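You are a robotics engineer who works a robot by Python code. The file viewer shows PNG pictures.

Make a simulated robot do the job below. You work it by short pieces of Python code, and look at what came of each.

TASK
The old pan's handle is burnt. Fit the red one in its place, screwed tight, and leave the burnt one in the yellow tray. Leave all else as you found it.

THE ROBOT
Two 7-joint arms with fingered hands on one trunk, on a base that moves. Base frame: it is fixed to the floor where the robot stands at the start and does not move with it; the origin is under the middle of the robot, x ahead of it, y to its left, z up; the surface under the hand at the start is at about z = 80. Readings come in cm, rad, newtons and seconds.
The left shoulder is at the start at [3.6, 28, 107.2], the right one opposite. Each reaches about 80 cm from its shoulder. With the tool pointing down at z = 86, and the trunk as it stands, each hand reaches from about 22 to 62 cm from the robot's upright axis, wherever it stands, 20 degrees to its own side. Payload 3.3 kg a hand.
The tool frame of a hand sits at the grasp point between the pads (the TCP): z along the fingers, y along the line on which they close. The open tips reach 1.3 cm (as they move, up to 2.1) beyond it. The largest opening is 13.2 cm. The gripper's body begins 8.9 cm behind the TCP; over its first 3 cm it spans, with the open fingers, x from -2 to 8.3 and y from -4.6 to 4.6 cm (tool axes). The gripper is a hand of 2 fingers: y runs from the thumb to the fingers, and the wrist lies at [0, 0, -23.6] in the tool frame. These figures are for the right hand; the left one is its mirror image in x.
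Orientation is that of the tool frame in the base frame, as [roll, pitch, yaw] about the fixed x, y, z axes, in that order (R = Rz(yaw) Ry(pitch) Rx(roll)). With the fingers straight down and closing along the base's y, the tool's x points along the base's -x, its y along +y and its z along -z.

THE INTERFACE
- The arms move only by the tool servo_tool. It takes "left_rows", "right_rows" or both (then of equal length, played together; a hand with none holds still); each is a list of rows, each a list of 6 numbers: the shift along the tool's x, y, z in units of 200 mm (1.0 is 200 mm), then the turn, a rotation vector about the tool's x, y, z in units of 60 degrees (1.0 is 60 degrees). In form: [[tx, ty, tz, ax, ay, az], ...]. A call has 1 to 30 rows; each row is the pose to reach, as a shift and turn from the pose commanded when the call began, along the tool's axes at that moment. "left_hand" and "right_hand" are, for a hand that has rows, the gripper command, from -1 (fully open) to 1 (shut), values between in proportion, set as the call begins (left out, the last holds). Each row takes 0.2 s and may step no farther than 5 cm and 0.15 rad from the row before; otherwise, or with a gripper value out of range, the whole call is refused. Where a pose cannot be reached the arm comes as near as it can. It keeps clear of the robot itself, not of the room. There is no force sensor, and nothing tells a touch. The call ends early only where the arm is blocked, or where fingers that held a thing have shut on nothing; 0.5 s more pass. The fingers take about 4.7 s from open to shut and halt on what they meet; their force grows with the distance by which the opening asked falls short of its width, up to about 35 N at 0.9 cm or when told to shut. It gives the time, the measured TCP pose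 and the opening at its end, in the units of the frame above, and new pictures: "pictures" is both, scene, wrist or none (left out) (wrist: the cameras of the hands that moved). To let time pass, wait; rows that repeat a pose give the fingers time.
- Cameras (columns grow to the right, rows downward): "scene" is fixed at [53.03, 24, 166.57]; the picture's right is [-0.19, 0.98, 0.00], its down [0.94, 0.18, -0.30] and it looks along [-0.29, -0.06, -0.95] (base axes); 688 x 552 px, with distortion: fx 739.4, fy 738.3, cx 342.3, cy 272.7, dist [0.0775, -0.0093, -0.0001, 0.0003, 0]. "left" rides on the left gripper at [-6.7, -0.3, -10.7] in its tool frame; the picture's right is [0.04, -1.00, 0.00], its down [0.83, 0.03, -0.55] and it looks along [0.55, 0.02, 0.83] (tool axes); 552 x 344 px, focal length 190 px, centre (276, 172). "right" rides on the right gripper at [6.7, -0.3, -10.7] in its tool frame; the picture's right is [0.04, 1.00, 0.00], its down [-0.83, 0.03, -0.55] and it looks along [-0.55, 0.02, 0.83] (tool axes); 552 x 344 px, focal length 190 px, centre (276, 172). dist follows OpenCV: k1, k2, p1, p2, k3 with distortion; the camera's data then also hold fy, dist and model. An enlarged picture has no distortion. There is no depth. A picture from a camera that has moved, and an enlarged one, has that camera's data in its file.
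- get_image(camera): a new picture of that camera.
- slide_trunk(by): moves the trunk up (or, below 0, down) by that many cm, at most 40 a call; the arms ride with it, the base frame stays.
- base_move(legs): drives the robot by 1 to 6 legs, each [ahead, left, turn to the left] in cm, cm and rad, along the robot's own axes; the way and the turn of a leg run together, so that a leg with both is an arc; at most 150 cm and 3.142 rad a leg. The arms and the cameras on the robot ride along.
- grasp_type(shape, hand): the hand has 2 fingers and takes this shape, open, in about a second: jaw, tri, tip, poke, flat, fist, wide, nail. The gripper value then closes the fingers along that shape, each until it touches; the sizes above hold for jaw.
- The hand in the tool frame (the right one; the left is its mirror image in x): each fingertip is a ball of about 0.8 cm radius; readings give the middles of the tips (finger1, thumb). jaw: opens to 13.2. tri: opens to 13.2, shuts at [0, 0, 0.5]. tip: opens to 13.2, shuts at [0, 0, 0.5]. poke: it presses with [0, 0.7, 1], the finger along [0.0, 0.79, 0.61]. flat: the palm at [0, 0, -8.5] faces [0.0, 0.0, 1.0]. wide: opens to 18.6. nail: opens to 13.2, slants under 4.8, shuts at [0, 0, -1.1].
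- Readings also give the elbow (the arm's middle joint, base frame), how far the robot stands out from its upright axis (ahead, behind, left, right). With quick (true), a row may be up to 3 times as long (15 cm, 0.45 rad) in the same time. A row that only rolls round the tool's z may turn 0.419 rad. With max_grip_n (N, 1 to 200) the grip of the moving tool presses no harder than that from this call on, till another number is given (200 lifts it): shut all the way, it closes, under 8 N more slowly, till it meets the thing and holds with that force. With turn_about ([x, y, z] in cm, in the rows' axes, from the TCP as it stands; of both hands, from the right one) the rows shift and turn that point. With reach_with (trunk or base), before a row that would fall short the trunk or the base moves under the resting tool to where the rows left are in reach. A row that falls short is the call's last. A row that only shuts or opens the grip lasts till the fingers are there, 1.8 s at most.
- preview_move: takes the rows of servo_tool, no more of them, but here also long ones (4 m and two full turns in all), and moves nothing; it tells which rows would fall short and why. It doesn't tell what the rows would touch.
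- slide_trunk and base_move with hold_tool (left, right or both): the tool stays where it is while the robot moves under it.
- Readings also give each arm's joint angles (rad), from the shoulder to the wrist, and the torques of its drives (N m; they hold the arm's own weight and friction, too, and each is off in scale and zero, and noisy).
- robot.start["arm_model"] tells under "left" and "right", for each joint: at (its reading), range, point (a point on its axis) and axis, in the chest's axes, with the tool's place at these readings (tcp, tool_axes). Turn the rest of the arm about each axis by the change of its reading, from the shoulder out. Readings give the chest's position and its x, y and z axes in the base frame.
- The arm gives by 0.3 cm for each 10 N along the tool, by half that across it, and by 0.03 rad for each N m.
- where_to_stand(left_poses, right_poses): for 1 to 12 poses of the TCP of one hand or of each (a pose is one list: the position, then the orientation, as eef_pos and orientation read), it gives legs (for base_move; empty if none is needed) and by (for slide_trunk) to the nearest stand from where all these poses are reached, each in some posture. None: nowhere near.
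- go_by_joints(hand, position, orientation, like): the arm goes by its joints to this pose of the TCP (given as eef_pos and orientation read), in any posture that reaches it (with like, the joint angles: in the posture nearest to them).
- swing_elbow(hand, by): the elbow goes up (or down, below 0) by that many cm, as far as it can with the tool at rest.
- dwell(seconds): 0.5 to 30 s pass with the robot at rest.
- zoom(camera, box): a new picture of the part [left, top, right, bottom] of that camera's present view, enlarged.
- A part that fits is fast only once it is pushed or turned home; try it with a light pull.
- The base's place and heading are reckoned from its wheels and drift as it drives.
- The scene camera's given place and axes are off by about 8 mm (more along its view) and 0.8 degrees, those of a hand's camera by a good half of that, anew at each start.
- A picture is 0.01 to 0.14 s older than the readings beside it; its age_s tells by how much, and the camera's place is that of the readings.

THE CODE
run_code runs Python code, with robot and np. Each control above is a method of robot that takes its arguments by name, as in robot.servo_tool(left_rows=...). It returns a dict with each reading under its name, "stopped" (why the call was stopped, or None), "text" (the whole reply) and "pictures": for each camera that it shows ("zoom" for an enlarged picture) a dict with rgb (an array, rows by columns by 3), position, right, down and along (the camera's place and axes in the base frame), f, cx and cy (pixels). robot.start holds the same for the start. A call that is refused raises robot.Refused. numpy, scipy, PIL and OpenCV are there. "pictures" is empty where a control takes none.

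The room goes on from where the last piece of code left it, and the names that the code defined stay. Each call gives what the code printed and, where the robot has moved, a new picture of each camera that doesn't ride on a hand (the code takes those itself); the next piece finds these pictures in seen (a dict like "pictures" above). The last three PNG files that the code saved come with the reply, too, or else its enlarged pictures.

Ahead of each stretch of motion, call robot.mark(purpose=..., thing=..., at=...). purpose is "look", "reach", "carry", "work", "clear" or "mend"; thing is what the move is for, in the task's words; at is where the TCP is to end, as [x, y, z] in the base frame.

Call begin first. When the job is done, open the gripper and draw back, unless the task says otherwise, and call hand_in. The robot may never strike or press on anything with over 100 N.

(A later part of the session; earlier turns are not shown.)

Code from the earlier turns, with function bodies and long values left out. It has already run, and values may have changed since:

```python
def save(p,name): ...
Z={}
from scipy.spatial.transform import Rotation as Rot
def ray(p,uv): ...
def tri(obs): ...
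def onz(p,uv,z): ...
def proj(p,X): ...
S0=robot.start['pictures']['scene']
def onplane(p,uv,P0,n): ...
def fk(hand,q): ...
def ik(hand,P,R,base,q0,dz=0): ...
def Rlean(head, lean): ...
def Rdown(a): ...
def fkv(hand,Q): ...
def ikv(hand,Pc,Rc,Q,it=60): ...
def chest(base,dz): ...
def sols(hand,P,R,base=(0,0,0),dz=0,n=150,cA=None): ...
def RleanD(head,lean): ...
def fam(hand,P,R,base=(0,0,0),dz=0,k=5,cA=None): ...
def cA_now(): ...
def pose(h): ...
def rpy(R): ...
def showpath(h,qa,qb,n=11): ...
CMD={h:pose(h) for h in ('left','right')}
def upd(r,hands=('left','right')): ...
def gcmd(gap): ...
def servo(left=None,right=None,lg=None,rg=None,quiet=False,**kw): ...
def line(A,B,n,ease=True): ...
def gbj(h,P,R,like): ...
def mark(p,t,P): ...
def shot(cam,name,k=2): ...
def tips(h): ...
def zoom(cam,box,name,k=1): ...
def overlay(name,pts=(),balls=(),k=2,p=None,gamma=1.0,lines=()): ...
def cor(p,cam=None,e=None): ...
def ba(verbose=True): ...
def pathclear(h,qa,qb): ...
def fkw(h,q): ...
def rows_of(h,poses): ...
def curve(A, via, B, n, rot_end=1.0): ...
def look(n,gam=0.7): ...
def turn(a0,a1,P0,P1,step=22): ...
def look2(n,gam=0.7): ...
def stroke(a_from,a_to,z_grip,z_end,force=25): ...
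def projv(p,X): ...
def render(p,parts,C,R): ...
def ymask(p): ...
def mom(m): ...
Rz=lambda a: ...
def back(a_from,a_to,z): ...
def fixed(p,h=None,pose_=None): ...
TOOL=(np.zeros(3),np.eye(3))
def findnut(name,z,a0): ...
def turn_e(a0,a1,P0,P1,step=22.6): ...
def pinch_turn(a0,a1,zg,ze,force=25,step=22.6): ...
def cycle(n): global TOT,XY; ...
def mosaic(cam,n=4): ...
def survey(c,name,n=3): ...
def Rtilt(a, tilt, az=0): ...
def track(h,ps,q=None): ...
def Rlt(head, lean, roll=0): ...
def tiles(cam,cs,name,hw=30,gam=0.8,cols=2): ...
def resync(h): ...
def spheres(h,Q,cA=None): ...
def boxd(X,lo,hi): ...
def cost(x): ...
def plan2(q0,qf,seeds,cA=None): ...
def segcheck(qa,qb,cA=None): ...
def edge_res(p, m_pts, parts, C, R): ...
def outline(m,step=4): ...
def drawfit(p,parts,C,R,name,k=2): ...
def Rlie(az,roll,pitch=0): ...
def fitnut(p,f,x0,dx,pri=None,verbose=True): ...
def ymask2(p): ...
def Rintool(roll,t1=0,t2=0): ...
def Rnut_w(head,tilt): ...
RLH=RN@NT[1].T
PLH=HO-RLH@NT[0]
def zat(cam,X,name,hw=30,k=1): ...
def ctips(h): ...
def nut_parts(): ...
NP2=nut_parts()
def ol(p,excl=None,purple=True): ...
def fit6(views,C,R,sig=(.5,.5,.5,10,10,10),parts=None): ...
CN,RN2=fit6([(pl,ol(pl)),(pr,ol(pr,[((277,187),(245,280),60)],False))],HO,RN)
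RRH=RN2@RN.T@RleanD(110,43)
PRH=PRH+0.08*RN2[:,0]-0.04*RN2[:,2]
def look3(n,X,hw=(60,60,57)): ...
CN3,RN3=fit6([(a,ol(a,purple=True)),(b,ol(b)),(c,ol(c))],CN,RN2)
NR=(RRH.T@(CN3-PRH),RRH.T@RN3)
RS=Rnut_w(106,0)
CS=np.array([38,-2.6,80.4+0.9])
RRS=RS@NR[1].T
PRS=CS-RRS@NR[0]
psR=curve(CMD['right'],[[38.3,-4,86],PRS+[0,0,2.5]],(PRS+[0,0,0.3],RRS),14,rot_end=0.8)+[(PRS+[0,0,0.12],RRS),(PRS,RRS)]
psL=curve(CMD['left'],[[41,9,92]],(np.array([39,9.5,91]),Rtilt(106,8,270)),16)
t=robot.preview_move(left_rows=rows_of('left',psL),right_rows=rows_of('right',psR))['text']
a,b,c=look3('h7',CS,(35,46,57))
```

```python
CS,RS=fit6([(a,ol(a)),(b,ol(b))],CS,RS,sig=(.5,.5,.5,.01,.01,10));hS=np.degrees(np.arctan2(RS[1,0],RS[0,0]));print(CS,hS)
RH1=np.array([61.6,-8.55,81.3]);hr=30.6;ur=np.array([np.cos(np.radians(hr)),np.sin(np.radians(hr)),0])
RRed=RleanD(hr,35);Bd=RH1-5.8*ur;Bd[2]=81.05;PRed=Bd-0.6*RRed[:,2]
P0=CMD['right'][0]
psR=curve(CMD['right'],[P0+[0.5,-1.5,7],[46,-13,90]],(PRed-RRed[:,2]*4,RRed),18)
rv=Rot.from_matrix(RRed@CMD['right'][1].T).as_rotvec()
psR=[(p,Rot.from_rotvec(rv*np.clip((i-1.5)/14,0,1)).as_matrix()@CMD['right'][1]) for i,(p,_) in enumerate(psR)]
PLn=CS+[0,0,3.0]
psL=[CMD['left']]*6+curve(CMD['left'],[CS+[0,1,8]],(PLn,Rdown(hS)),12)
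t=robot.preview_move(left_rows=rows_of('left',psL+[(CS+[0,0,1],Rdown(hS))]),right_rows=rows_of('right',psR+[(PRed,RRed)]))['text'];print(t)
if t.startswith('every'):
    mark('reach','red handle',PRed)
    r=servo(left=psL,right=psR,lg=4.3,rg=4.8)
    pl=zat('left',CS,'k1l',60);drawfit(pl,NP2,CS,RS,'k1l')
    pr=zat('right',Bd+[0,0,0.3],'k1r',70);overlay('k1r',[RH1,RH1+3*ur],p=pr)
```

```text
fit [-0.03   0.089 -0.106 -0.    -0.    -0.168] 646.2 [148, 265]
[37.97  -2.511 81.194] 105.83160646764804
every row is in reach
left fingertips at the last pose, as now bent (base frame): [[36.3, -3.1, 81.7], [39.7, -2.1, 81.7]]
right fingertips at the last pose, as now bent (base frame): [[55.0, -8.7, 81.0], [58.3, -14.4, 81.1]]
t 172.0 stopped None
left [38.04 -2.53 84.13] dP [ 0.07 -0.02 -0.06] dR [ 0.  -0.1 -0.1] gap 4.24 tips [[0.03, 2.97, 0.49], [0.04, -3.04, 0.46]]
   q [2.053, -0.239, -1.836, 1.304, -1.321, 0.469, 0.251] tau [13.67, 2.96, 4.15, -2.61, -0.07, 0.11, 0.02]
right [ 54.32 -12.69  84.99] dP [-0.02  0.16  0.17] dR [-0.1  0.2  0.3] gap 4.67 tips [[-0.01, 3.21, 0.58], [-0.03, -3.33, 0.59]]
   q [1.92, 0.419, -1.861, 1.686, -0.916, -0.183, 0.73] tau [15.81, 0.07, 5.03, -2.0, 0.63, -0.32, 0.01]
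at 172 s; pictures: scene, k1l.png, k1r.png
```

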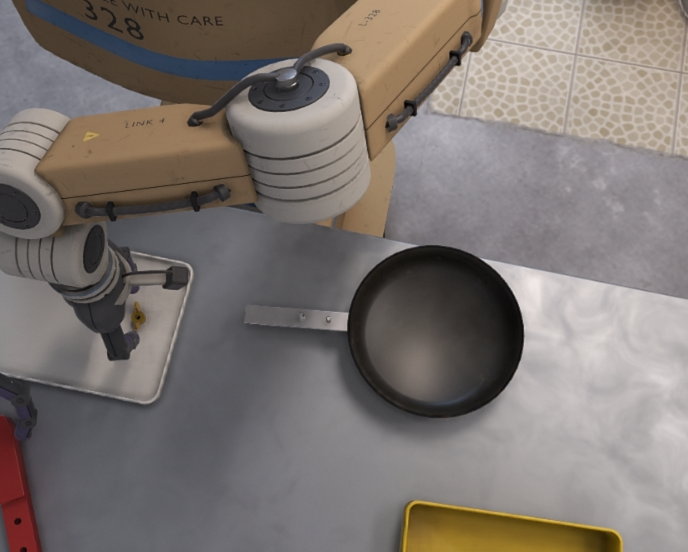

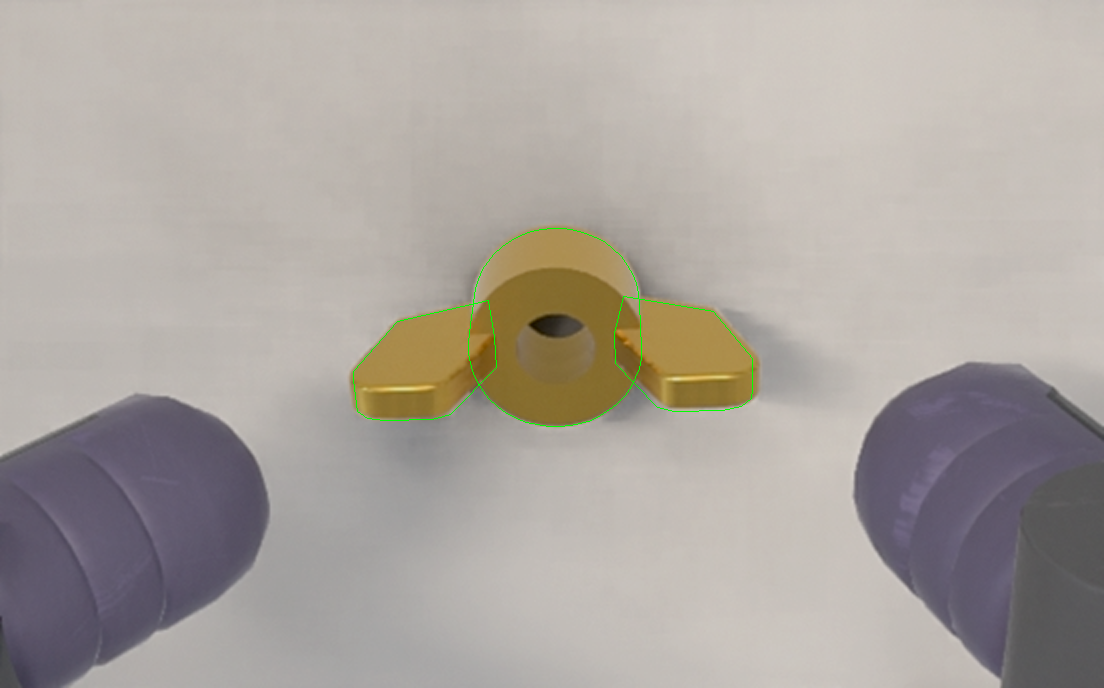

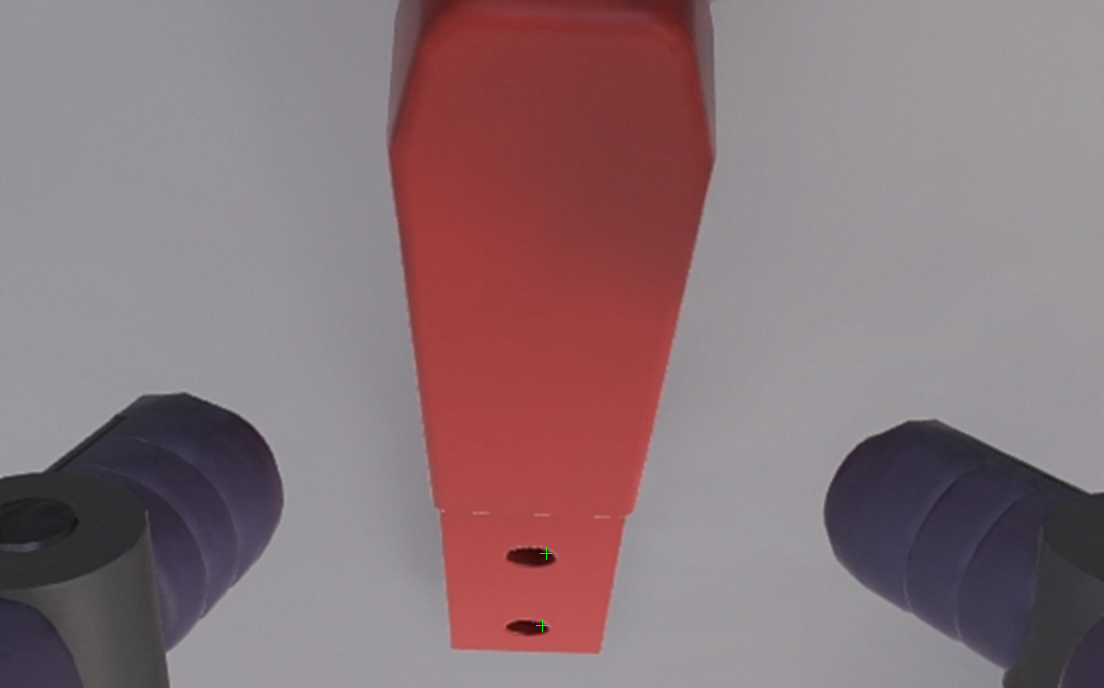

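```python
A1=onz(pr,(265.5,278),81.3);A2=onz(pr,(264,313.5),81.3);A3=(onz(pr,(194.5,74),81.6)+onz(pr,(357.5,78),81.6))/2;print(A1,A2,A3)
hr=np.degrees(np.arctan2(*(A2-A3)[[1,0]]));print(hr);ur=np.array([np.cos(np.radians(hr)),np.sin(np.radians(hr)),0])
RRed=RleanD(hr,35);Bd=A1-5.9*ur;Bd[2]=81.08;PRed=Bd-0.6*RRed[:,2]
PLn=CS+[0,0,1.07]+0.05*Rdown(hS)[:,1]
r=servo(left=line(CMD['left'],(PLn,Rdown(hS)),6),right=line(CMD['right'],(PRed,RRed),6))
pl=zat('left',CS,'k2l',60);drawfit(pl,NP2,CS,RS,'k2l')
pr=zat('right',Bd+[0,0,0.8],'k2r',70);overlay('k2r',[A1,A2],p=pr)
```

```text
[61.81  -8.686 81.3  ] [64.4   -7.161 81.3  ] [ 53.502 -13.542  81.6  ]
30.350908243188492
t 173.6 stopped None
left [37.96 -2.57 82.28] dP [ 0.04 -0.05  0.02] dR [ 0.  -0.1 -0.1] gap 4.24 tips [[0.03, 2.97, 0.49], [0.04, -3.04, 0.46]]
   q [2.04, -0.243, -1.902, 1.34, -1.236, 0.464, 0.3] tau [13.45, 2.53, 4.0, -2.52, -0.08, 0.07, 0.02]
right [ 56.46 -11.64  81.52] dP [ 0.04  0.2  -0.05] dR [ 0.  -0.1  0. ] gap 4.67 tips [[-0.01, 3.21, 0.58], [-0.03, -3.33, 0.59]]
   q [1.833, 0.358, -1.888, 1.55, -0.841, -0.204, 0.651] tau [15.87, 1.04, 5.14, -1.35, 0.7, -0.35, 0.02]
at 174 s; pictures: scene, k2l.png, k2r.png
```

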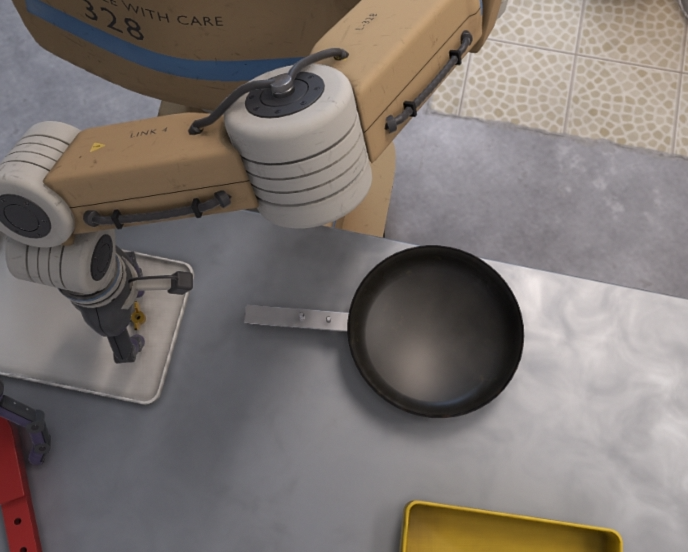

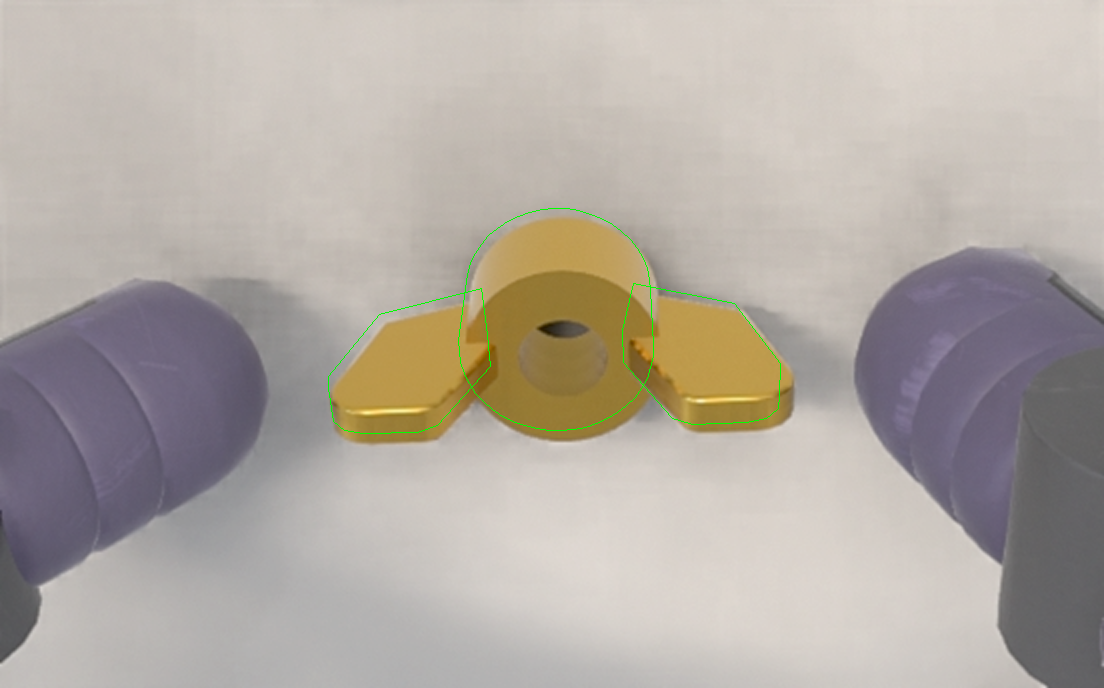

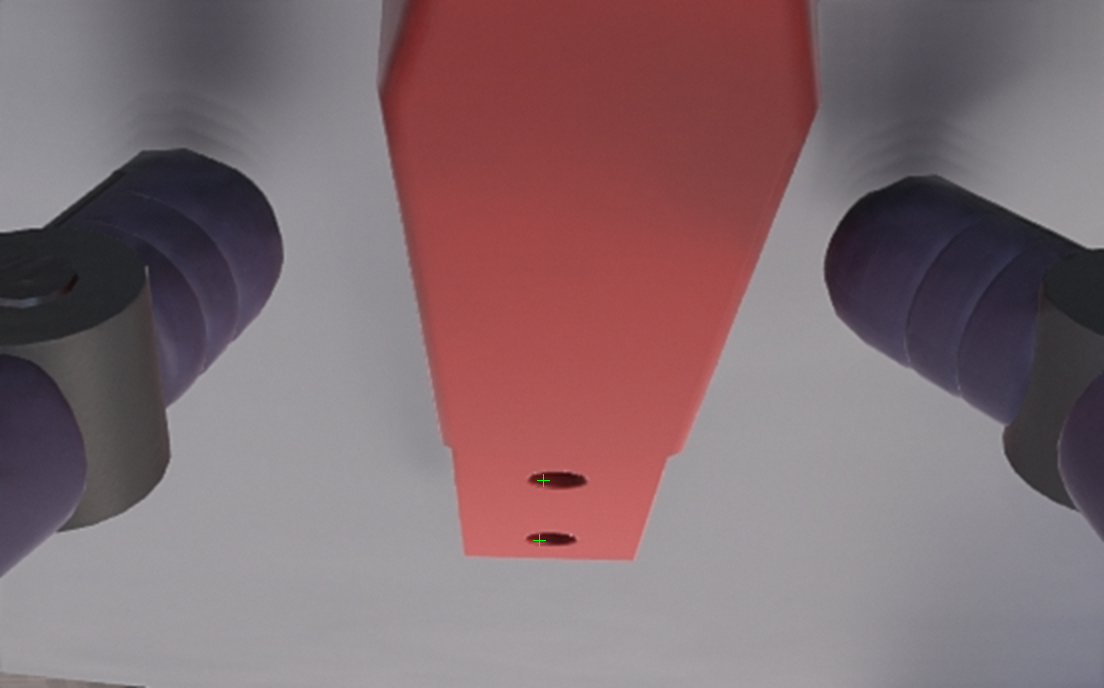

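```python
PLn=PLn+0.04*Rdown(hS)[:,0]
mark('reach','wing nut',PLn)
r=servo(left=[(PLn,Rdown(hS))]*4,lg=0,max_grip_n=4)
mark('reach','red handle',PRed)
r=servo(right=[CMD['right']],rg=0,max_grip_n=25);upd(r,['left'])
pl=zat('left',CS,'k3l',60,2)
pr=zat('right',Bd+[0,0,0.8],'k3r',70);overlay('k3r',[A1,A2],p=pr)
_=zat('scene',[34.7,17.5,85],'k3s',57,1)
```

```text
t 175.1 stopped None
left [37.97 -2.57 82.29] dP [ 0.04 -0.01  0.03] dR [ 0.  -0.1 -0.1] gap 2.84 tips [[0.0, 2.37, 0.55], [0.0, -2.21, 0.52]]
   q [2.04, -0.243, -1.902, 1.34, -1.236, 0.464, 0.3] tau [13.33, 3.05, 4.23, -2.41, -0.03, 0.0, 0.05]
t 177.0 stopped None
right [ 56.45 -11.66  81.47] dP [ 0.03  0.18 -0.1 ] dR [ 0.  -0.1  0. ] gap 2.46 tips [[0.05, 1.87, 0.5], [0.04, -2.0, 0.42]]
   q [1.833, 0.358, -1.888, 1.55, -0.841, -0.206, 0.651] tau [16.5, 0.38, 5.35, -1.86, 0.76, -0.29, 0.04]
t 177.0 stopped None
left [37.98 -2.61 82.26] dP [ 0.05 -0.05 -0.  ] dR [ 0.  -0.1 -0.1] gap 2.84 tips [[0.0, 2.37, 0.55], [0.0, -2.21, 0.52]]
   q [2.04, -0.244, -1.902, 1.339, -1.236, 0.464, 0.3] tau [13.36, 3.15, 4.26, -2.25, -0.05, 0.02, 0.04]
at 177 s; pictures: scene, k3l.png, k3r.png, k3s.png
```

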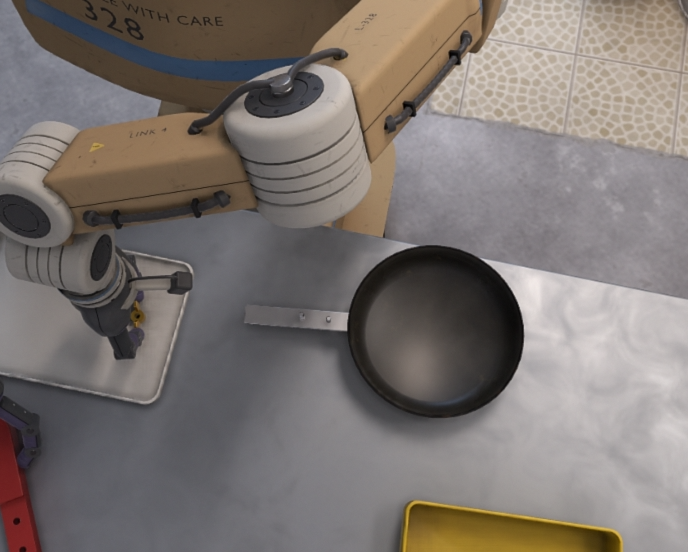

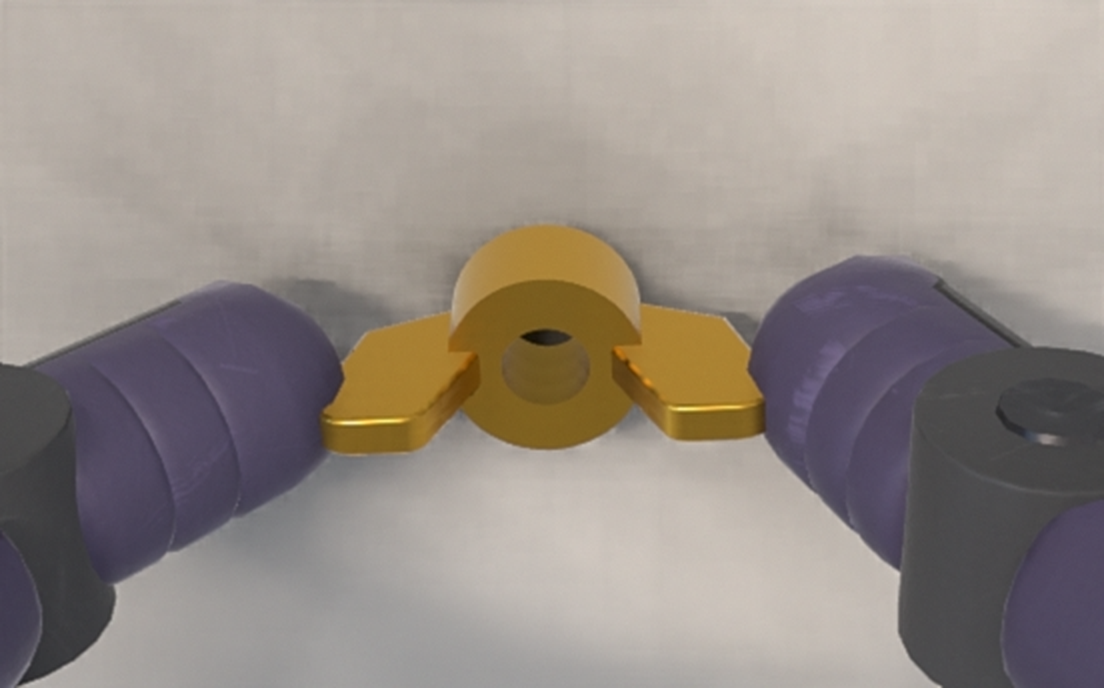

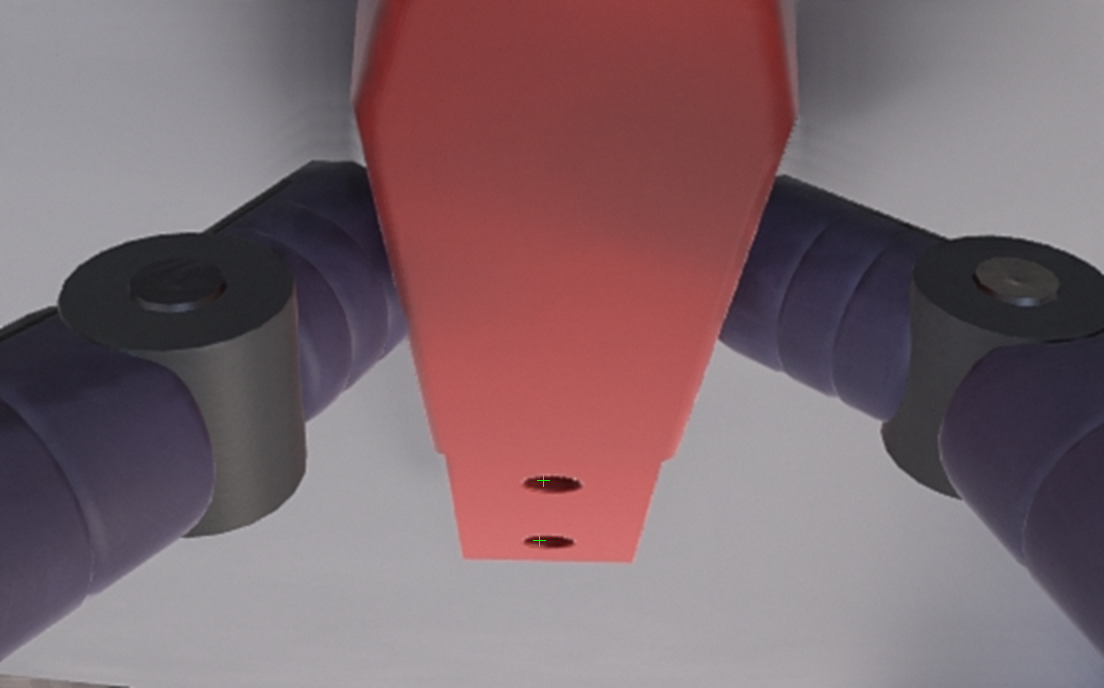

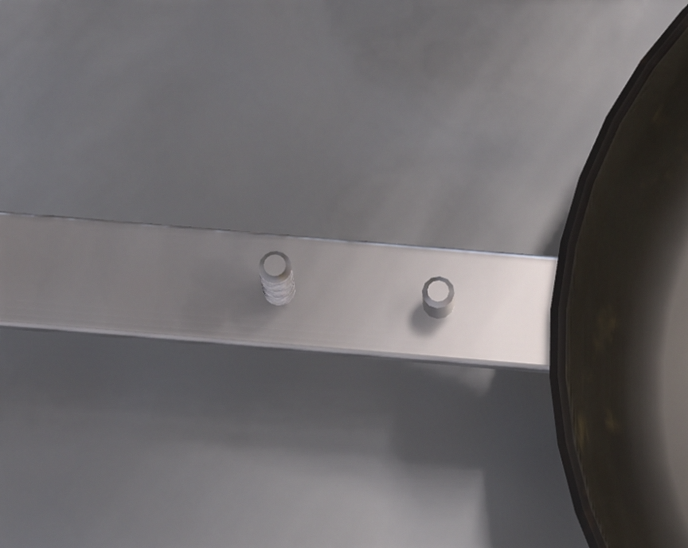

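```python
STUD=onz(Z['k3sc'],(275,263.5),85.52);PINT=onz(Z['k3sc'],(437.5,290.5),84.6);u=PINT-STUD;u[2]=0;print(STUD,PINT,np.linalg.norm(u));u/=np.linalg.norm(u);hd=np.degrees(np.arctan2(u[1],u[0]));print(hd)
A1=onz(pr,(276,242),81.33);A2=onz(pr,(274.5,271),81.33);A3=(onz(pr,(178,56),81.65)+onz(pr,(397,62),81.65))/2;hr2=np.degrees(np.arctan2(*(A2-A3)[[1,0]]));print(A1,A2,A3,hr2)
HT=(RRed.T@(A1-PRed),RRed.T@Rz(hr2))
def rpose(H,head):
    R=Rz(head)@HT[1].T;return np.array(H)-R@HT[0],R
PLw=np.array([33.3,27,89.])
psL=[(PLn+[0,0,d],Rdown(hS)) for d in (0.4,1.1,2.0)];psL+=curve(psL[-1],[PLn+[0,0,11],[35,14,92]],(PLw,Rdown(226)),23)
RT=rpose(np.r_[STUD[:2],87.7],hd)
psR=[(PRed+[0,0,d],RRed) for d in (0.3,0.9,1.8)];psR+=curve(psR[-1],[PRed+[0,0,9],[52,-8,91],RT[0]+[3,-2,3]],RT,27)
psL+=[psL[-1]]*4
t=robot.preview_move(left_rows=rows_of('left',psL),right_rows=rows_of('right',psR))['text'];print(t)
print(min(np.linalg.norm(pl_[0]-(pr_[0]+pr_[1]@(HT[0]+HT[1]@[k,0,0]))) for pl_,pr_ in zip(psL,psR) for k in (4.2,0,-6,-11)))
if t.startswith('every'):
    mark('carry','red handle',rpose(np.r_[STUD[:2],84.9],hd)[0])
    r=servo(left=psL,right=psR)
    a,b,c=look3('k4',np.r_[STUD[:2],87.2]+1.5*u,(60,46,57));_=zat('left',PLw-[0,0,1.07],'k4n',60)
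```

```text
[34.837 16.188 85.52 ] [34.528 19.152 84.6  ] 2.9804220064739506
95.95767099435972
[61.808 -8.566 81.33 ] [64.309 -7.057 81.33 ] [ 53.679 -13.446  81.65 ] 31.004501556709666
every row is in reach
left fingertips at the last pose, as now bent (base frame): [[35.0, 25.3, 88.6], [31.7, 28.5, 88.6]]
right fingertips at the last pose, as now bent (base frame): [[33.6, 10.0, 87.5], [37.4, 10.3, 87.6]]
6.85002901252383
t 184.1 stopped None
left [33.3  26.89 89.15] dP [ 0.   -0.11  0.15] dR [0.2 0.  0. ] gap 2.84 tips [[0.0, 2.37, 0.55], [0.0, -2.21, 0.52]]
   q [2.417, 0.733, -2.054, 2.176, -1.311, 0.489, 2.169] tau [10.88, -3.26, 4.43, -2.33, -0.09, 0.09, 0.04]
right [35.52  9.99 87.92] dP [-0.    0.07 -0.02] dR [0.2 0.2 0.2] gap 2.46 tips [[0.05, 1.87, 0.5], [0.04, -2.0, 0.42]]
   q [1.967, 0.012, -1.773, 1.602, -0.716, 0.298, 0.127] tau [14.82, 2.49, 5.76, -2.3, 1.01, -0.07, 0.05]
at 184 s; pictures: scene, k4.png, k4n.png
```

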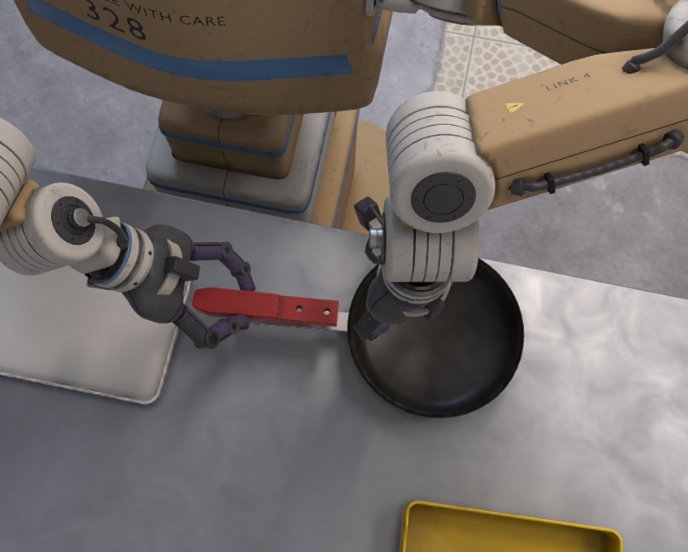

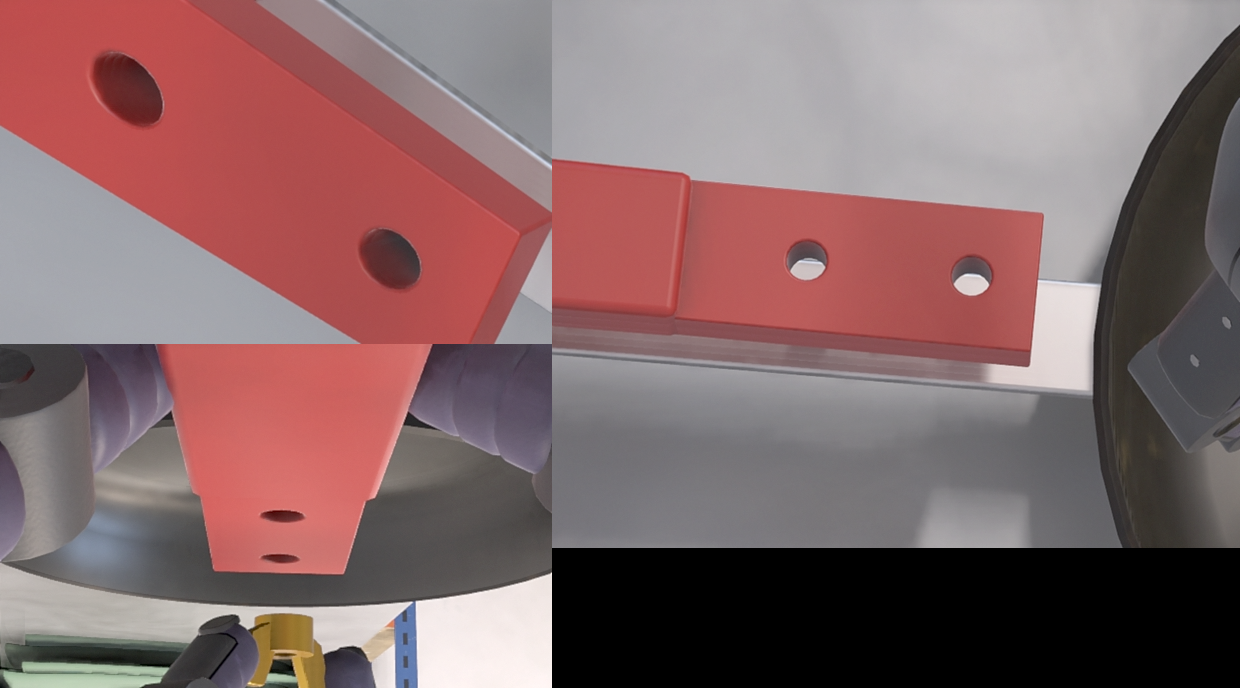

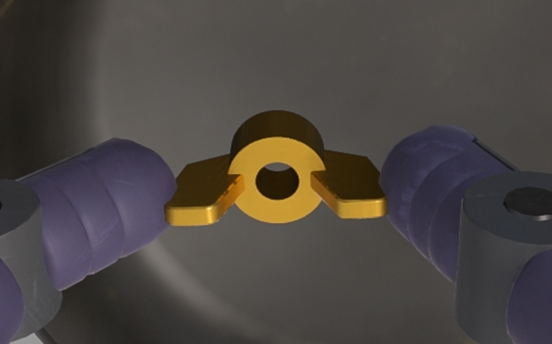

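```python
for nm,sv,rv_,lv,T in [('stud',(254,260),(282.5,172),(127,88),STUD),('pin',(419.5,275.5),(280,214.5),(390,259),PINT)]:
    X,e=tri([(c,sv),(b,rv_)]);X3,e3=tri([(c,sv),(b,rv_),(a,lv)]);print(nm,X,e,X3,e3,'err',onz(c,sv,X[2])-T,'left',onz(a,lv,X[2])-T)
print(proj(b,np.r_[STUD[:2],87.7]),proj(b,np.r_[PINT[:2],87.7]))
```

```text
stud [34.844 16.004 87.679] [0.01, 0.01] [34.829 16.095 87.61 ] [0.1, 0.04, 0.1] err [-0.003 -0.184  2.159] left [-0.078  0.056  2.159]
pin [34.522 18.988 87.612] [0.02, 0.02] [34.503 19.097 87.551] [0.11, 0.04, 0.11] err [-0.025 -0.166  3.012] left [-0.088  0.076  3.012]
[282.065 176.548] [279.493 221.461]
at 184 s; pictures: none, as the robot has not moved
```

```python
RT=(RT[0]+[0.01,0.175,-0.68],RT[1])
r=servo(right=line(CMD['right'],RT,3))
c=zat('scene',np.r_[STUD[:2],86.5]+1.5*u,'k5s',40);overlay('k5s',[np.r_[STUD[:2],87.0],np.r_[PINT[:2],86.95],STUD],p=c,k=2)
b=zat('right',np.r_[STUD[:2],87.0]+1.5*u,'k5r',46);overlay('k5r',[np.r_[STUD[:2],87.0],np.r_[PINT[:2],86.95]],p=b,k=2)
```

```text
t 185.0 stopped None
right [35.67  9.98 87.43] dP [ 0.14 -0.12  0.17] dR [0.2 0.2 0.2] gap 2.46 tips [[0.05, 1.87, 0.5], [0.04, -2.0, 0.42]]
   q [1.953, 0.005, -1.782, 1.595, -0.71, 0.29, 0.119] tau [14.12, 1.68, 5.76, -2.36, 1.04, -0.19, 0.02]
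at 185 s; pictures: scene, k5s.png, k5r.png
```

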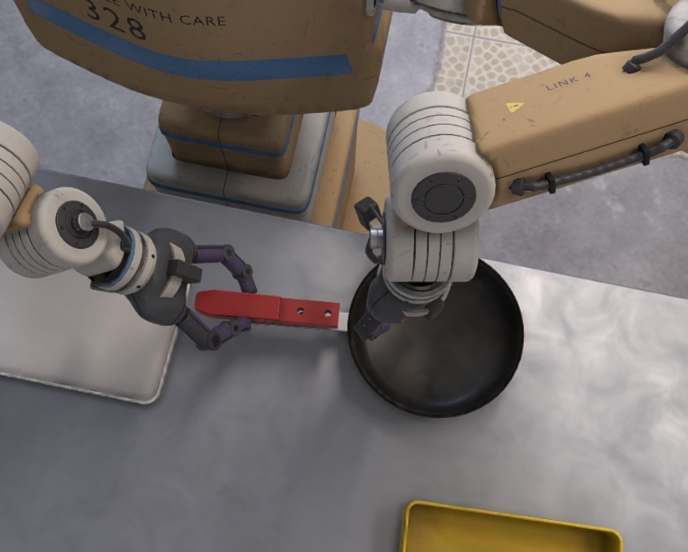

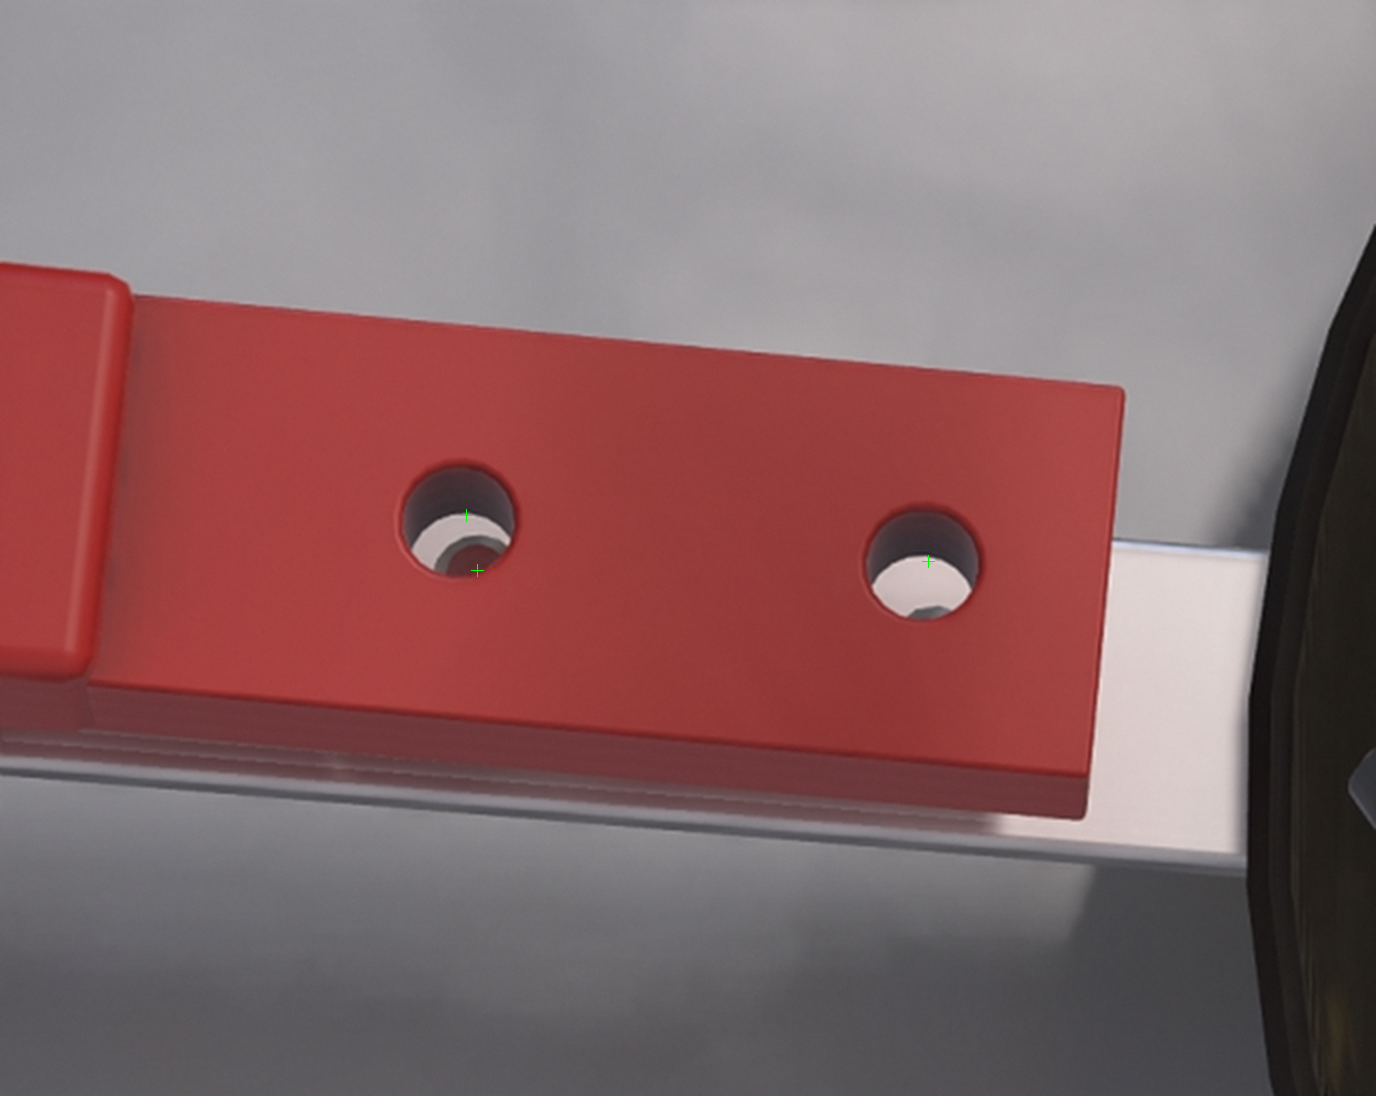

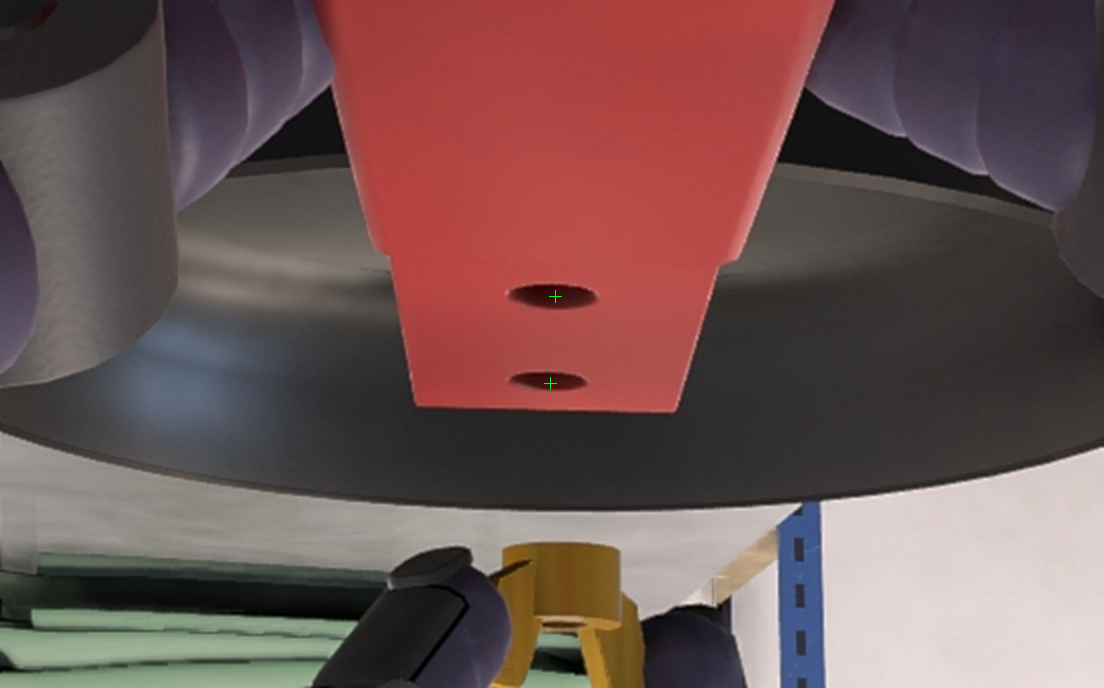

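```python
P1=RT[0]+[-0.02,0.05,0]
ps=[(P1-[0,0,d],RT[1]) for d in (0.12,0.3,0.55,0.8,1.05,1.3,1.55,1.8,2.0,2.14)]
r=servo(right=ps)
a,b,c=look3('k6',np.r_[STUD[:2],84.9]+1.0*u,(70,46,57));shot('left','k6l')
```

```text
t 187.3 stopped None
right [35.51 10.16 84.97] dP [-0.    0.01 -0.15] dR [0.2 0.2 0.2] gap 2.46 tips [[0.05, 1.87, 0.5], [0.04, -2.0, 0.42]]
   q [1.906, -0.002, -1.808, 1.592, -0.691, 0.25, 0.094] tau [14.52, 2.49, 5.43, -1.95, 0.83, -0.05, -0.01]
at 187 s; pictures: scene, k6.png, k6l.png
```

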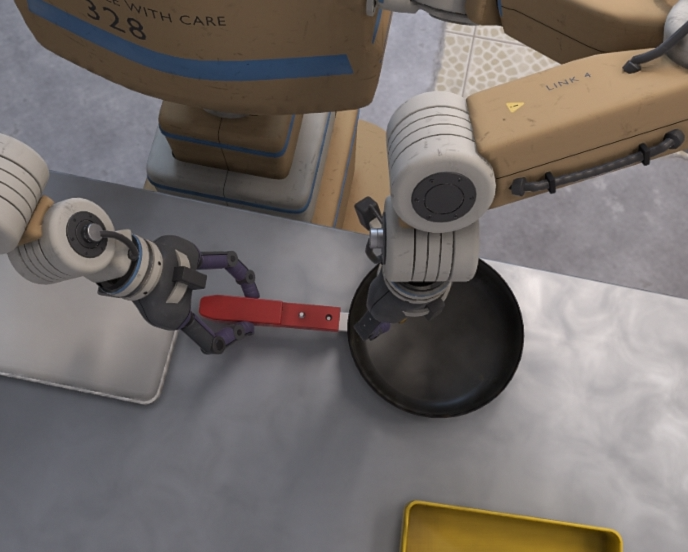

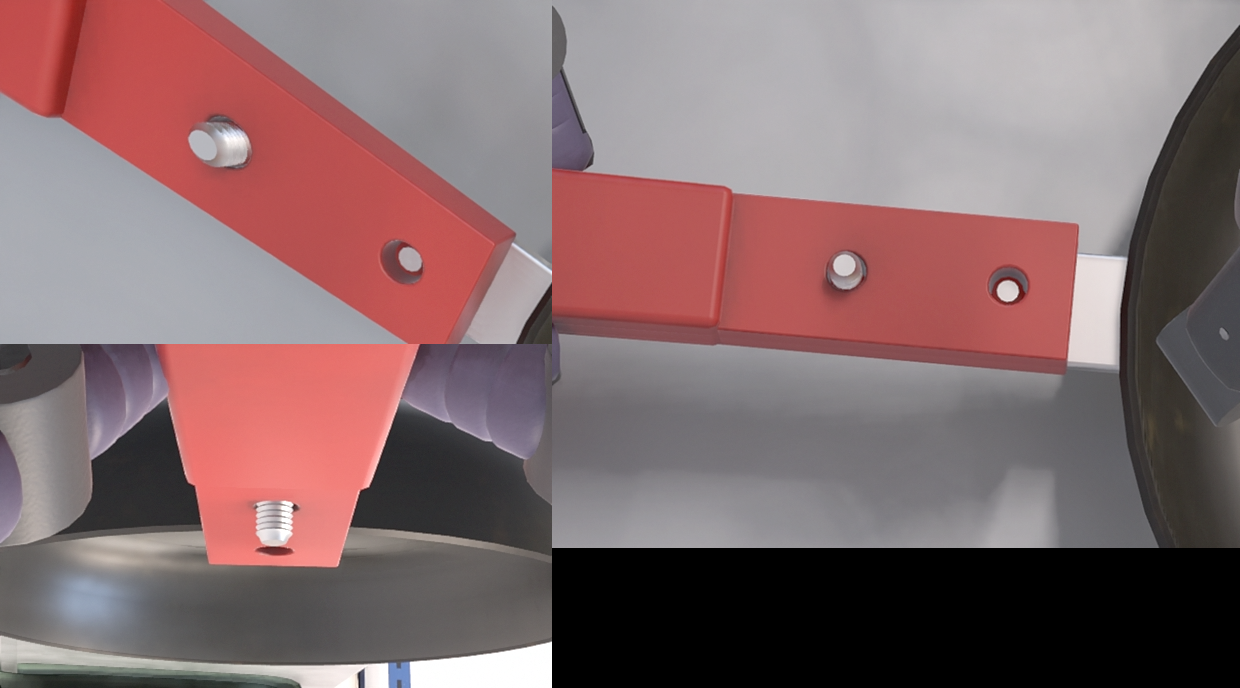

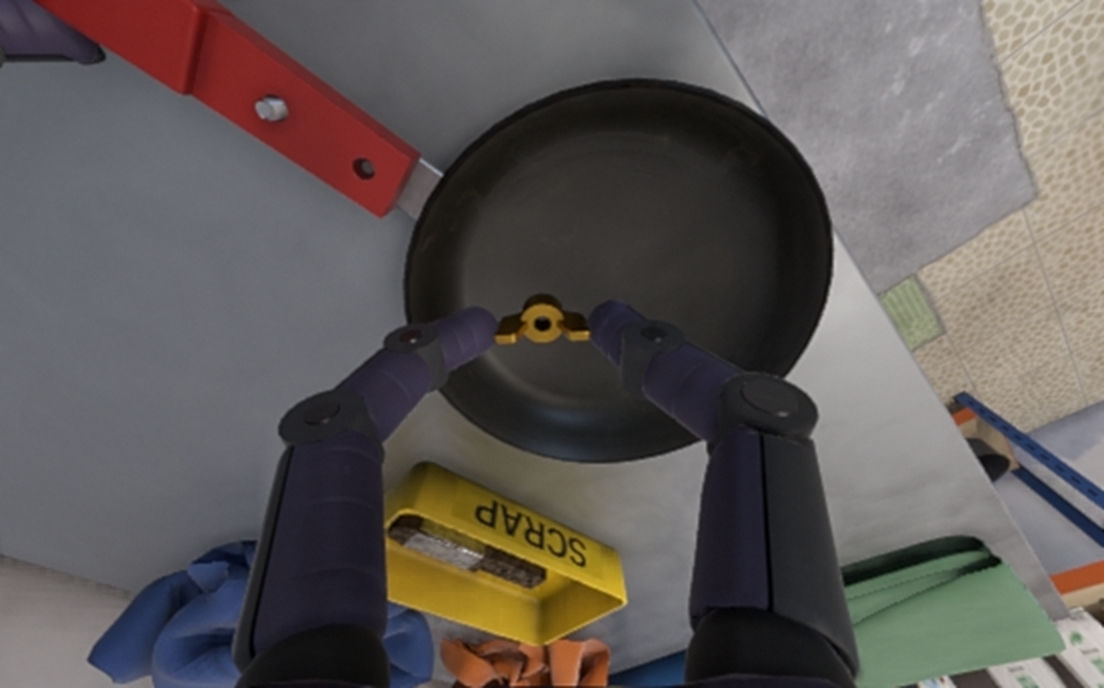

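```python
STUD=onz(c,(292,263.5),85.52);PINT=onz(c,(455,290),84.6);print(STUD,PINT,tri([(c,(292,263.5)),(b,(274.5,199))]))
NL=onz(fixed(Z['k4n'],pose_=TOOL),(277.5,180.5),1.07);print(NL)
RL=Rdown(226);Pn=lambda zb,xy:np.r_[xy,zb+0.9]-RL@NL
XYn=STUD[:2]+[-0.03,0.08]
mark('carry','wing nut',Pn(85.28,XYn))
r=servo(left=curve(CMD['left'],[[34.4,19,90.5]],(Pn(87.15,XYn),RL),12))
a,b,c=look3('k7',np.r_[STUD[:2],86.5],(60,40,57))
```

```text
[34.84  16.175 85.52 ] [34.519 19.147 84.6  ] (array([34.858, 16.181, 85.578]), [0.0, 0.0])
[0.108 0.031 1.07 ]
t 190.1 stopped None
left [34.89 16.17 89.28] dP [ 0.18 -0.03  0.16] dR [-0.2  0.1 -0.1] gap 2.84 tips [[0.0, 2.37, 0.55], [0.0, -2.21, 0.52]]
   q [2.332, 0.401, -1.953, 2.037, -1.196, 0.517, 2.412] tau [11.49, 0.3, 4.3, -2.53, 0.03, -0.04, 0.01]
at 190 s; pictures: scene, k7.png
```

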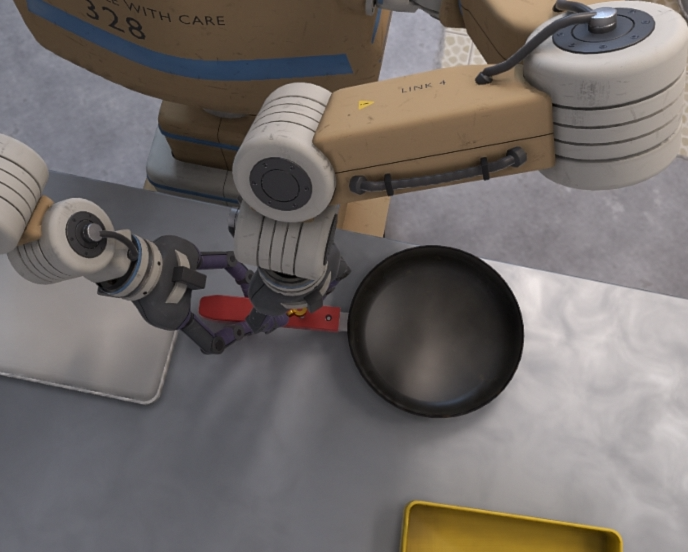

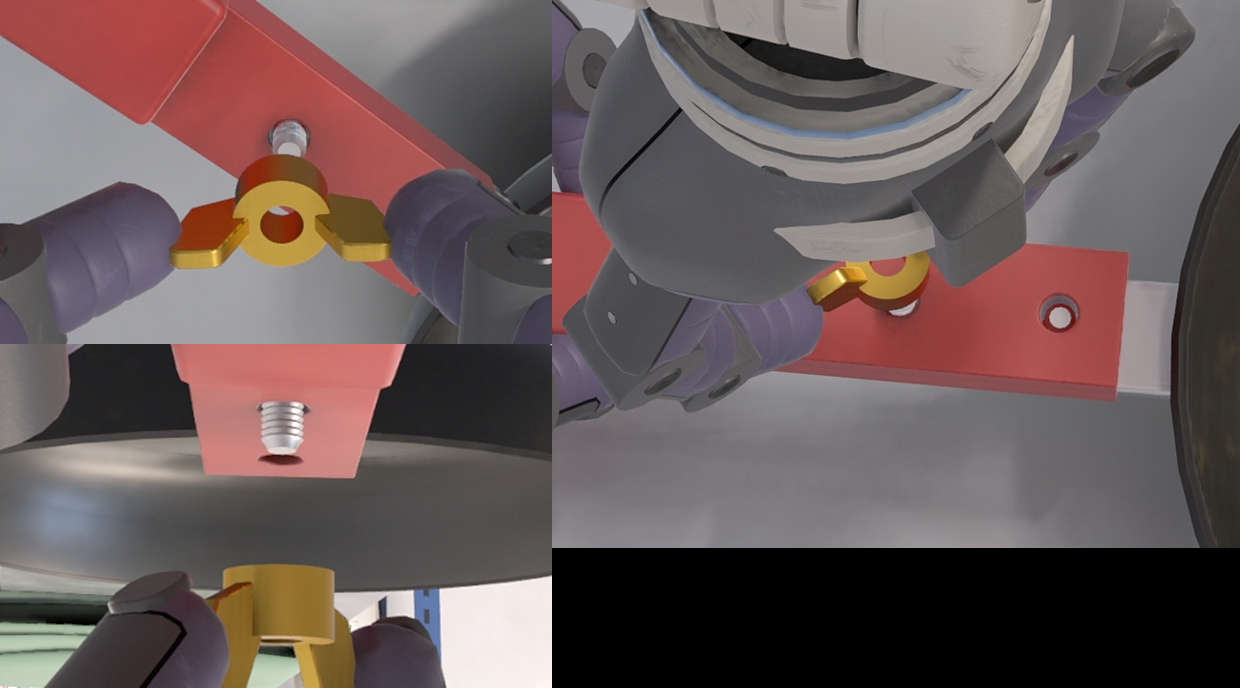

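```python
N_lr=tri([(a,(281.5,224)),(b,(279,294))]);S_lr=tri([(a,(288.5,153)),(b,(282,107))]);print(N_lr,S_lr,N_lr[0]-S_lr[0])
N_sr=tri([(c,(336,257)),(b,(279,294))]);S_sr=tri([(c,proj(c,STUD)),(b,(282,107))]);print(N_sr,S_sr,N_sr[0]-S_sr[0])
print('left only',onz(a,(281.5,224),N_sr[0][2])-onz(a,(288.5,153),S_sr[0][2]))
_=fit6([(a,ol(a))],onz(a,(281.5,224),88.1),Rz(226),sig=(.2,.2,.02,5,5,5))
```

```text
(array([34.807, 16.234, 88.102]), [0.01, 0.01]) (array([34.814, 16.313, 85.531]), [0.02, 0.02]) [-0.007 -0.08   2.571]
(array([34.85 , 16.116, 88.119]), [0.02, 0.02]) (array([34.854, 16.181, 85.576]), [0.0, 0.0]) [-0.005 -0.064  2.543]
left only [ 0.011 -0.069  2.543]
fit [ 0.025  0.012 -0.007 -0.431  2.544  0.882] 799.5 [168]
at 190 s; pictures: none, as the robot has not moved
```

```python
Pa=CMD['left'][0]+[0.005,0.07,0]
r=servo(left=line(CMD['left'],(Pa-[0,0,1.5],RL),5))
a,b,c=look3('k8',np.r_[STUD[:2],86.0],(46,30,40))
```

```text
t 191.5 stopped None
left [34.76 16.16 87.74] dP [ 0.04 -0.11  0.12] dR [-0.3  0.1 -0.1] gap 2.84 tips [[0.0, 2.37, 0.55], [0.0, -2.21, 0.52]]
   q [2.295, 0.403, -1.962, 2.056, -1.182, 0.468, 2.428] tau [11.67, -0.63, 4.5, -2.2, 0.05, -0.04, 0.08]
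at 191 s; pictures: scene, k8.png
```

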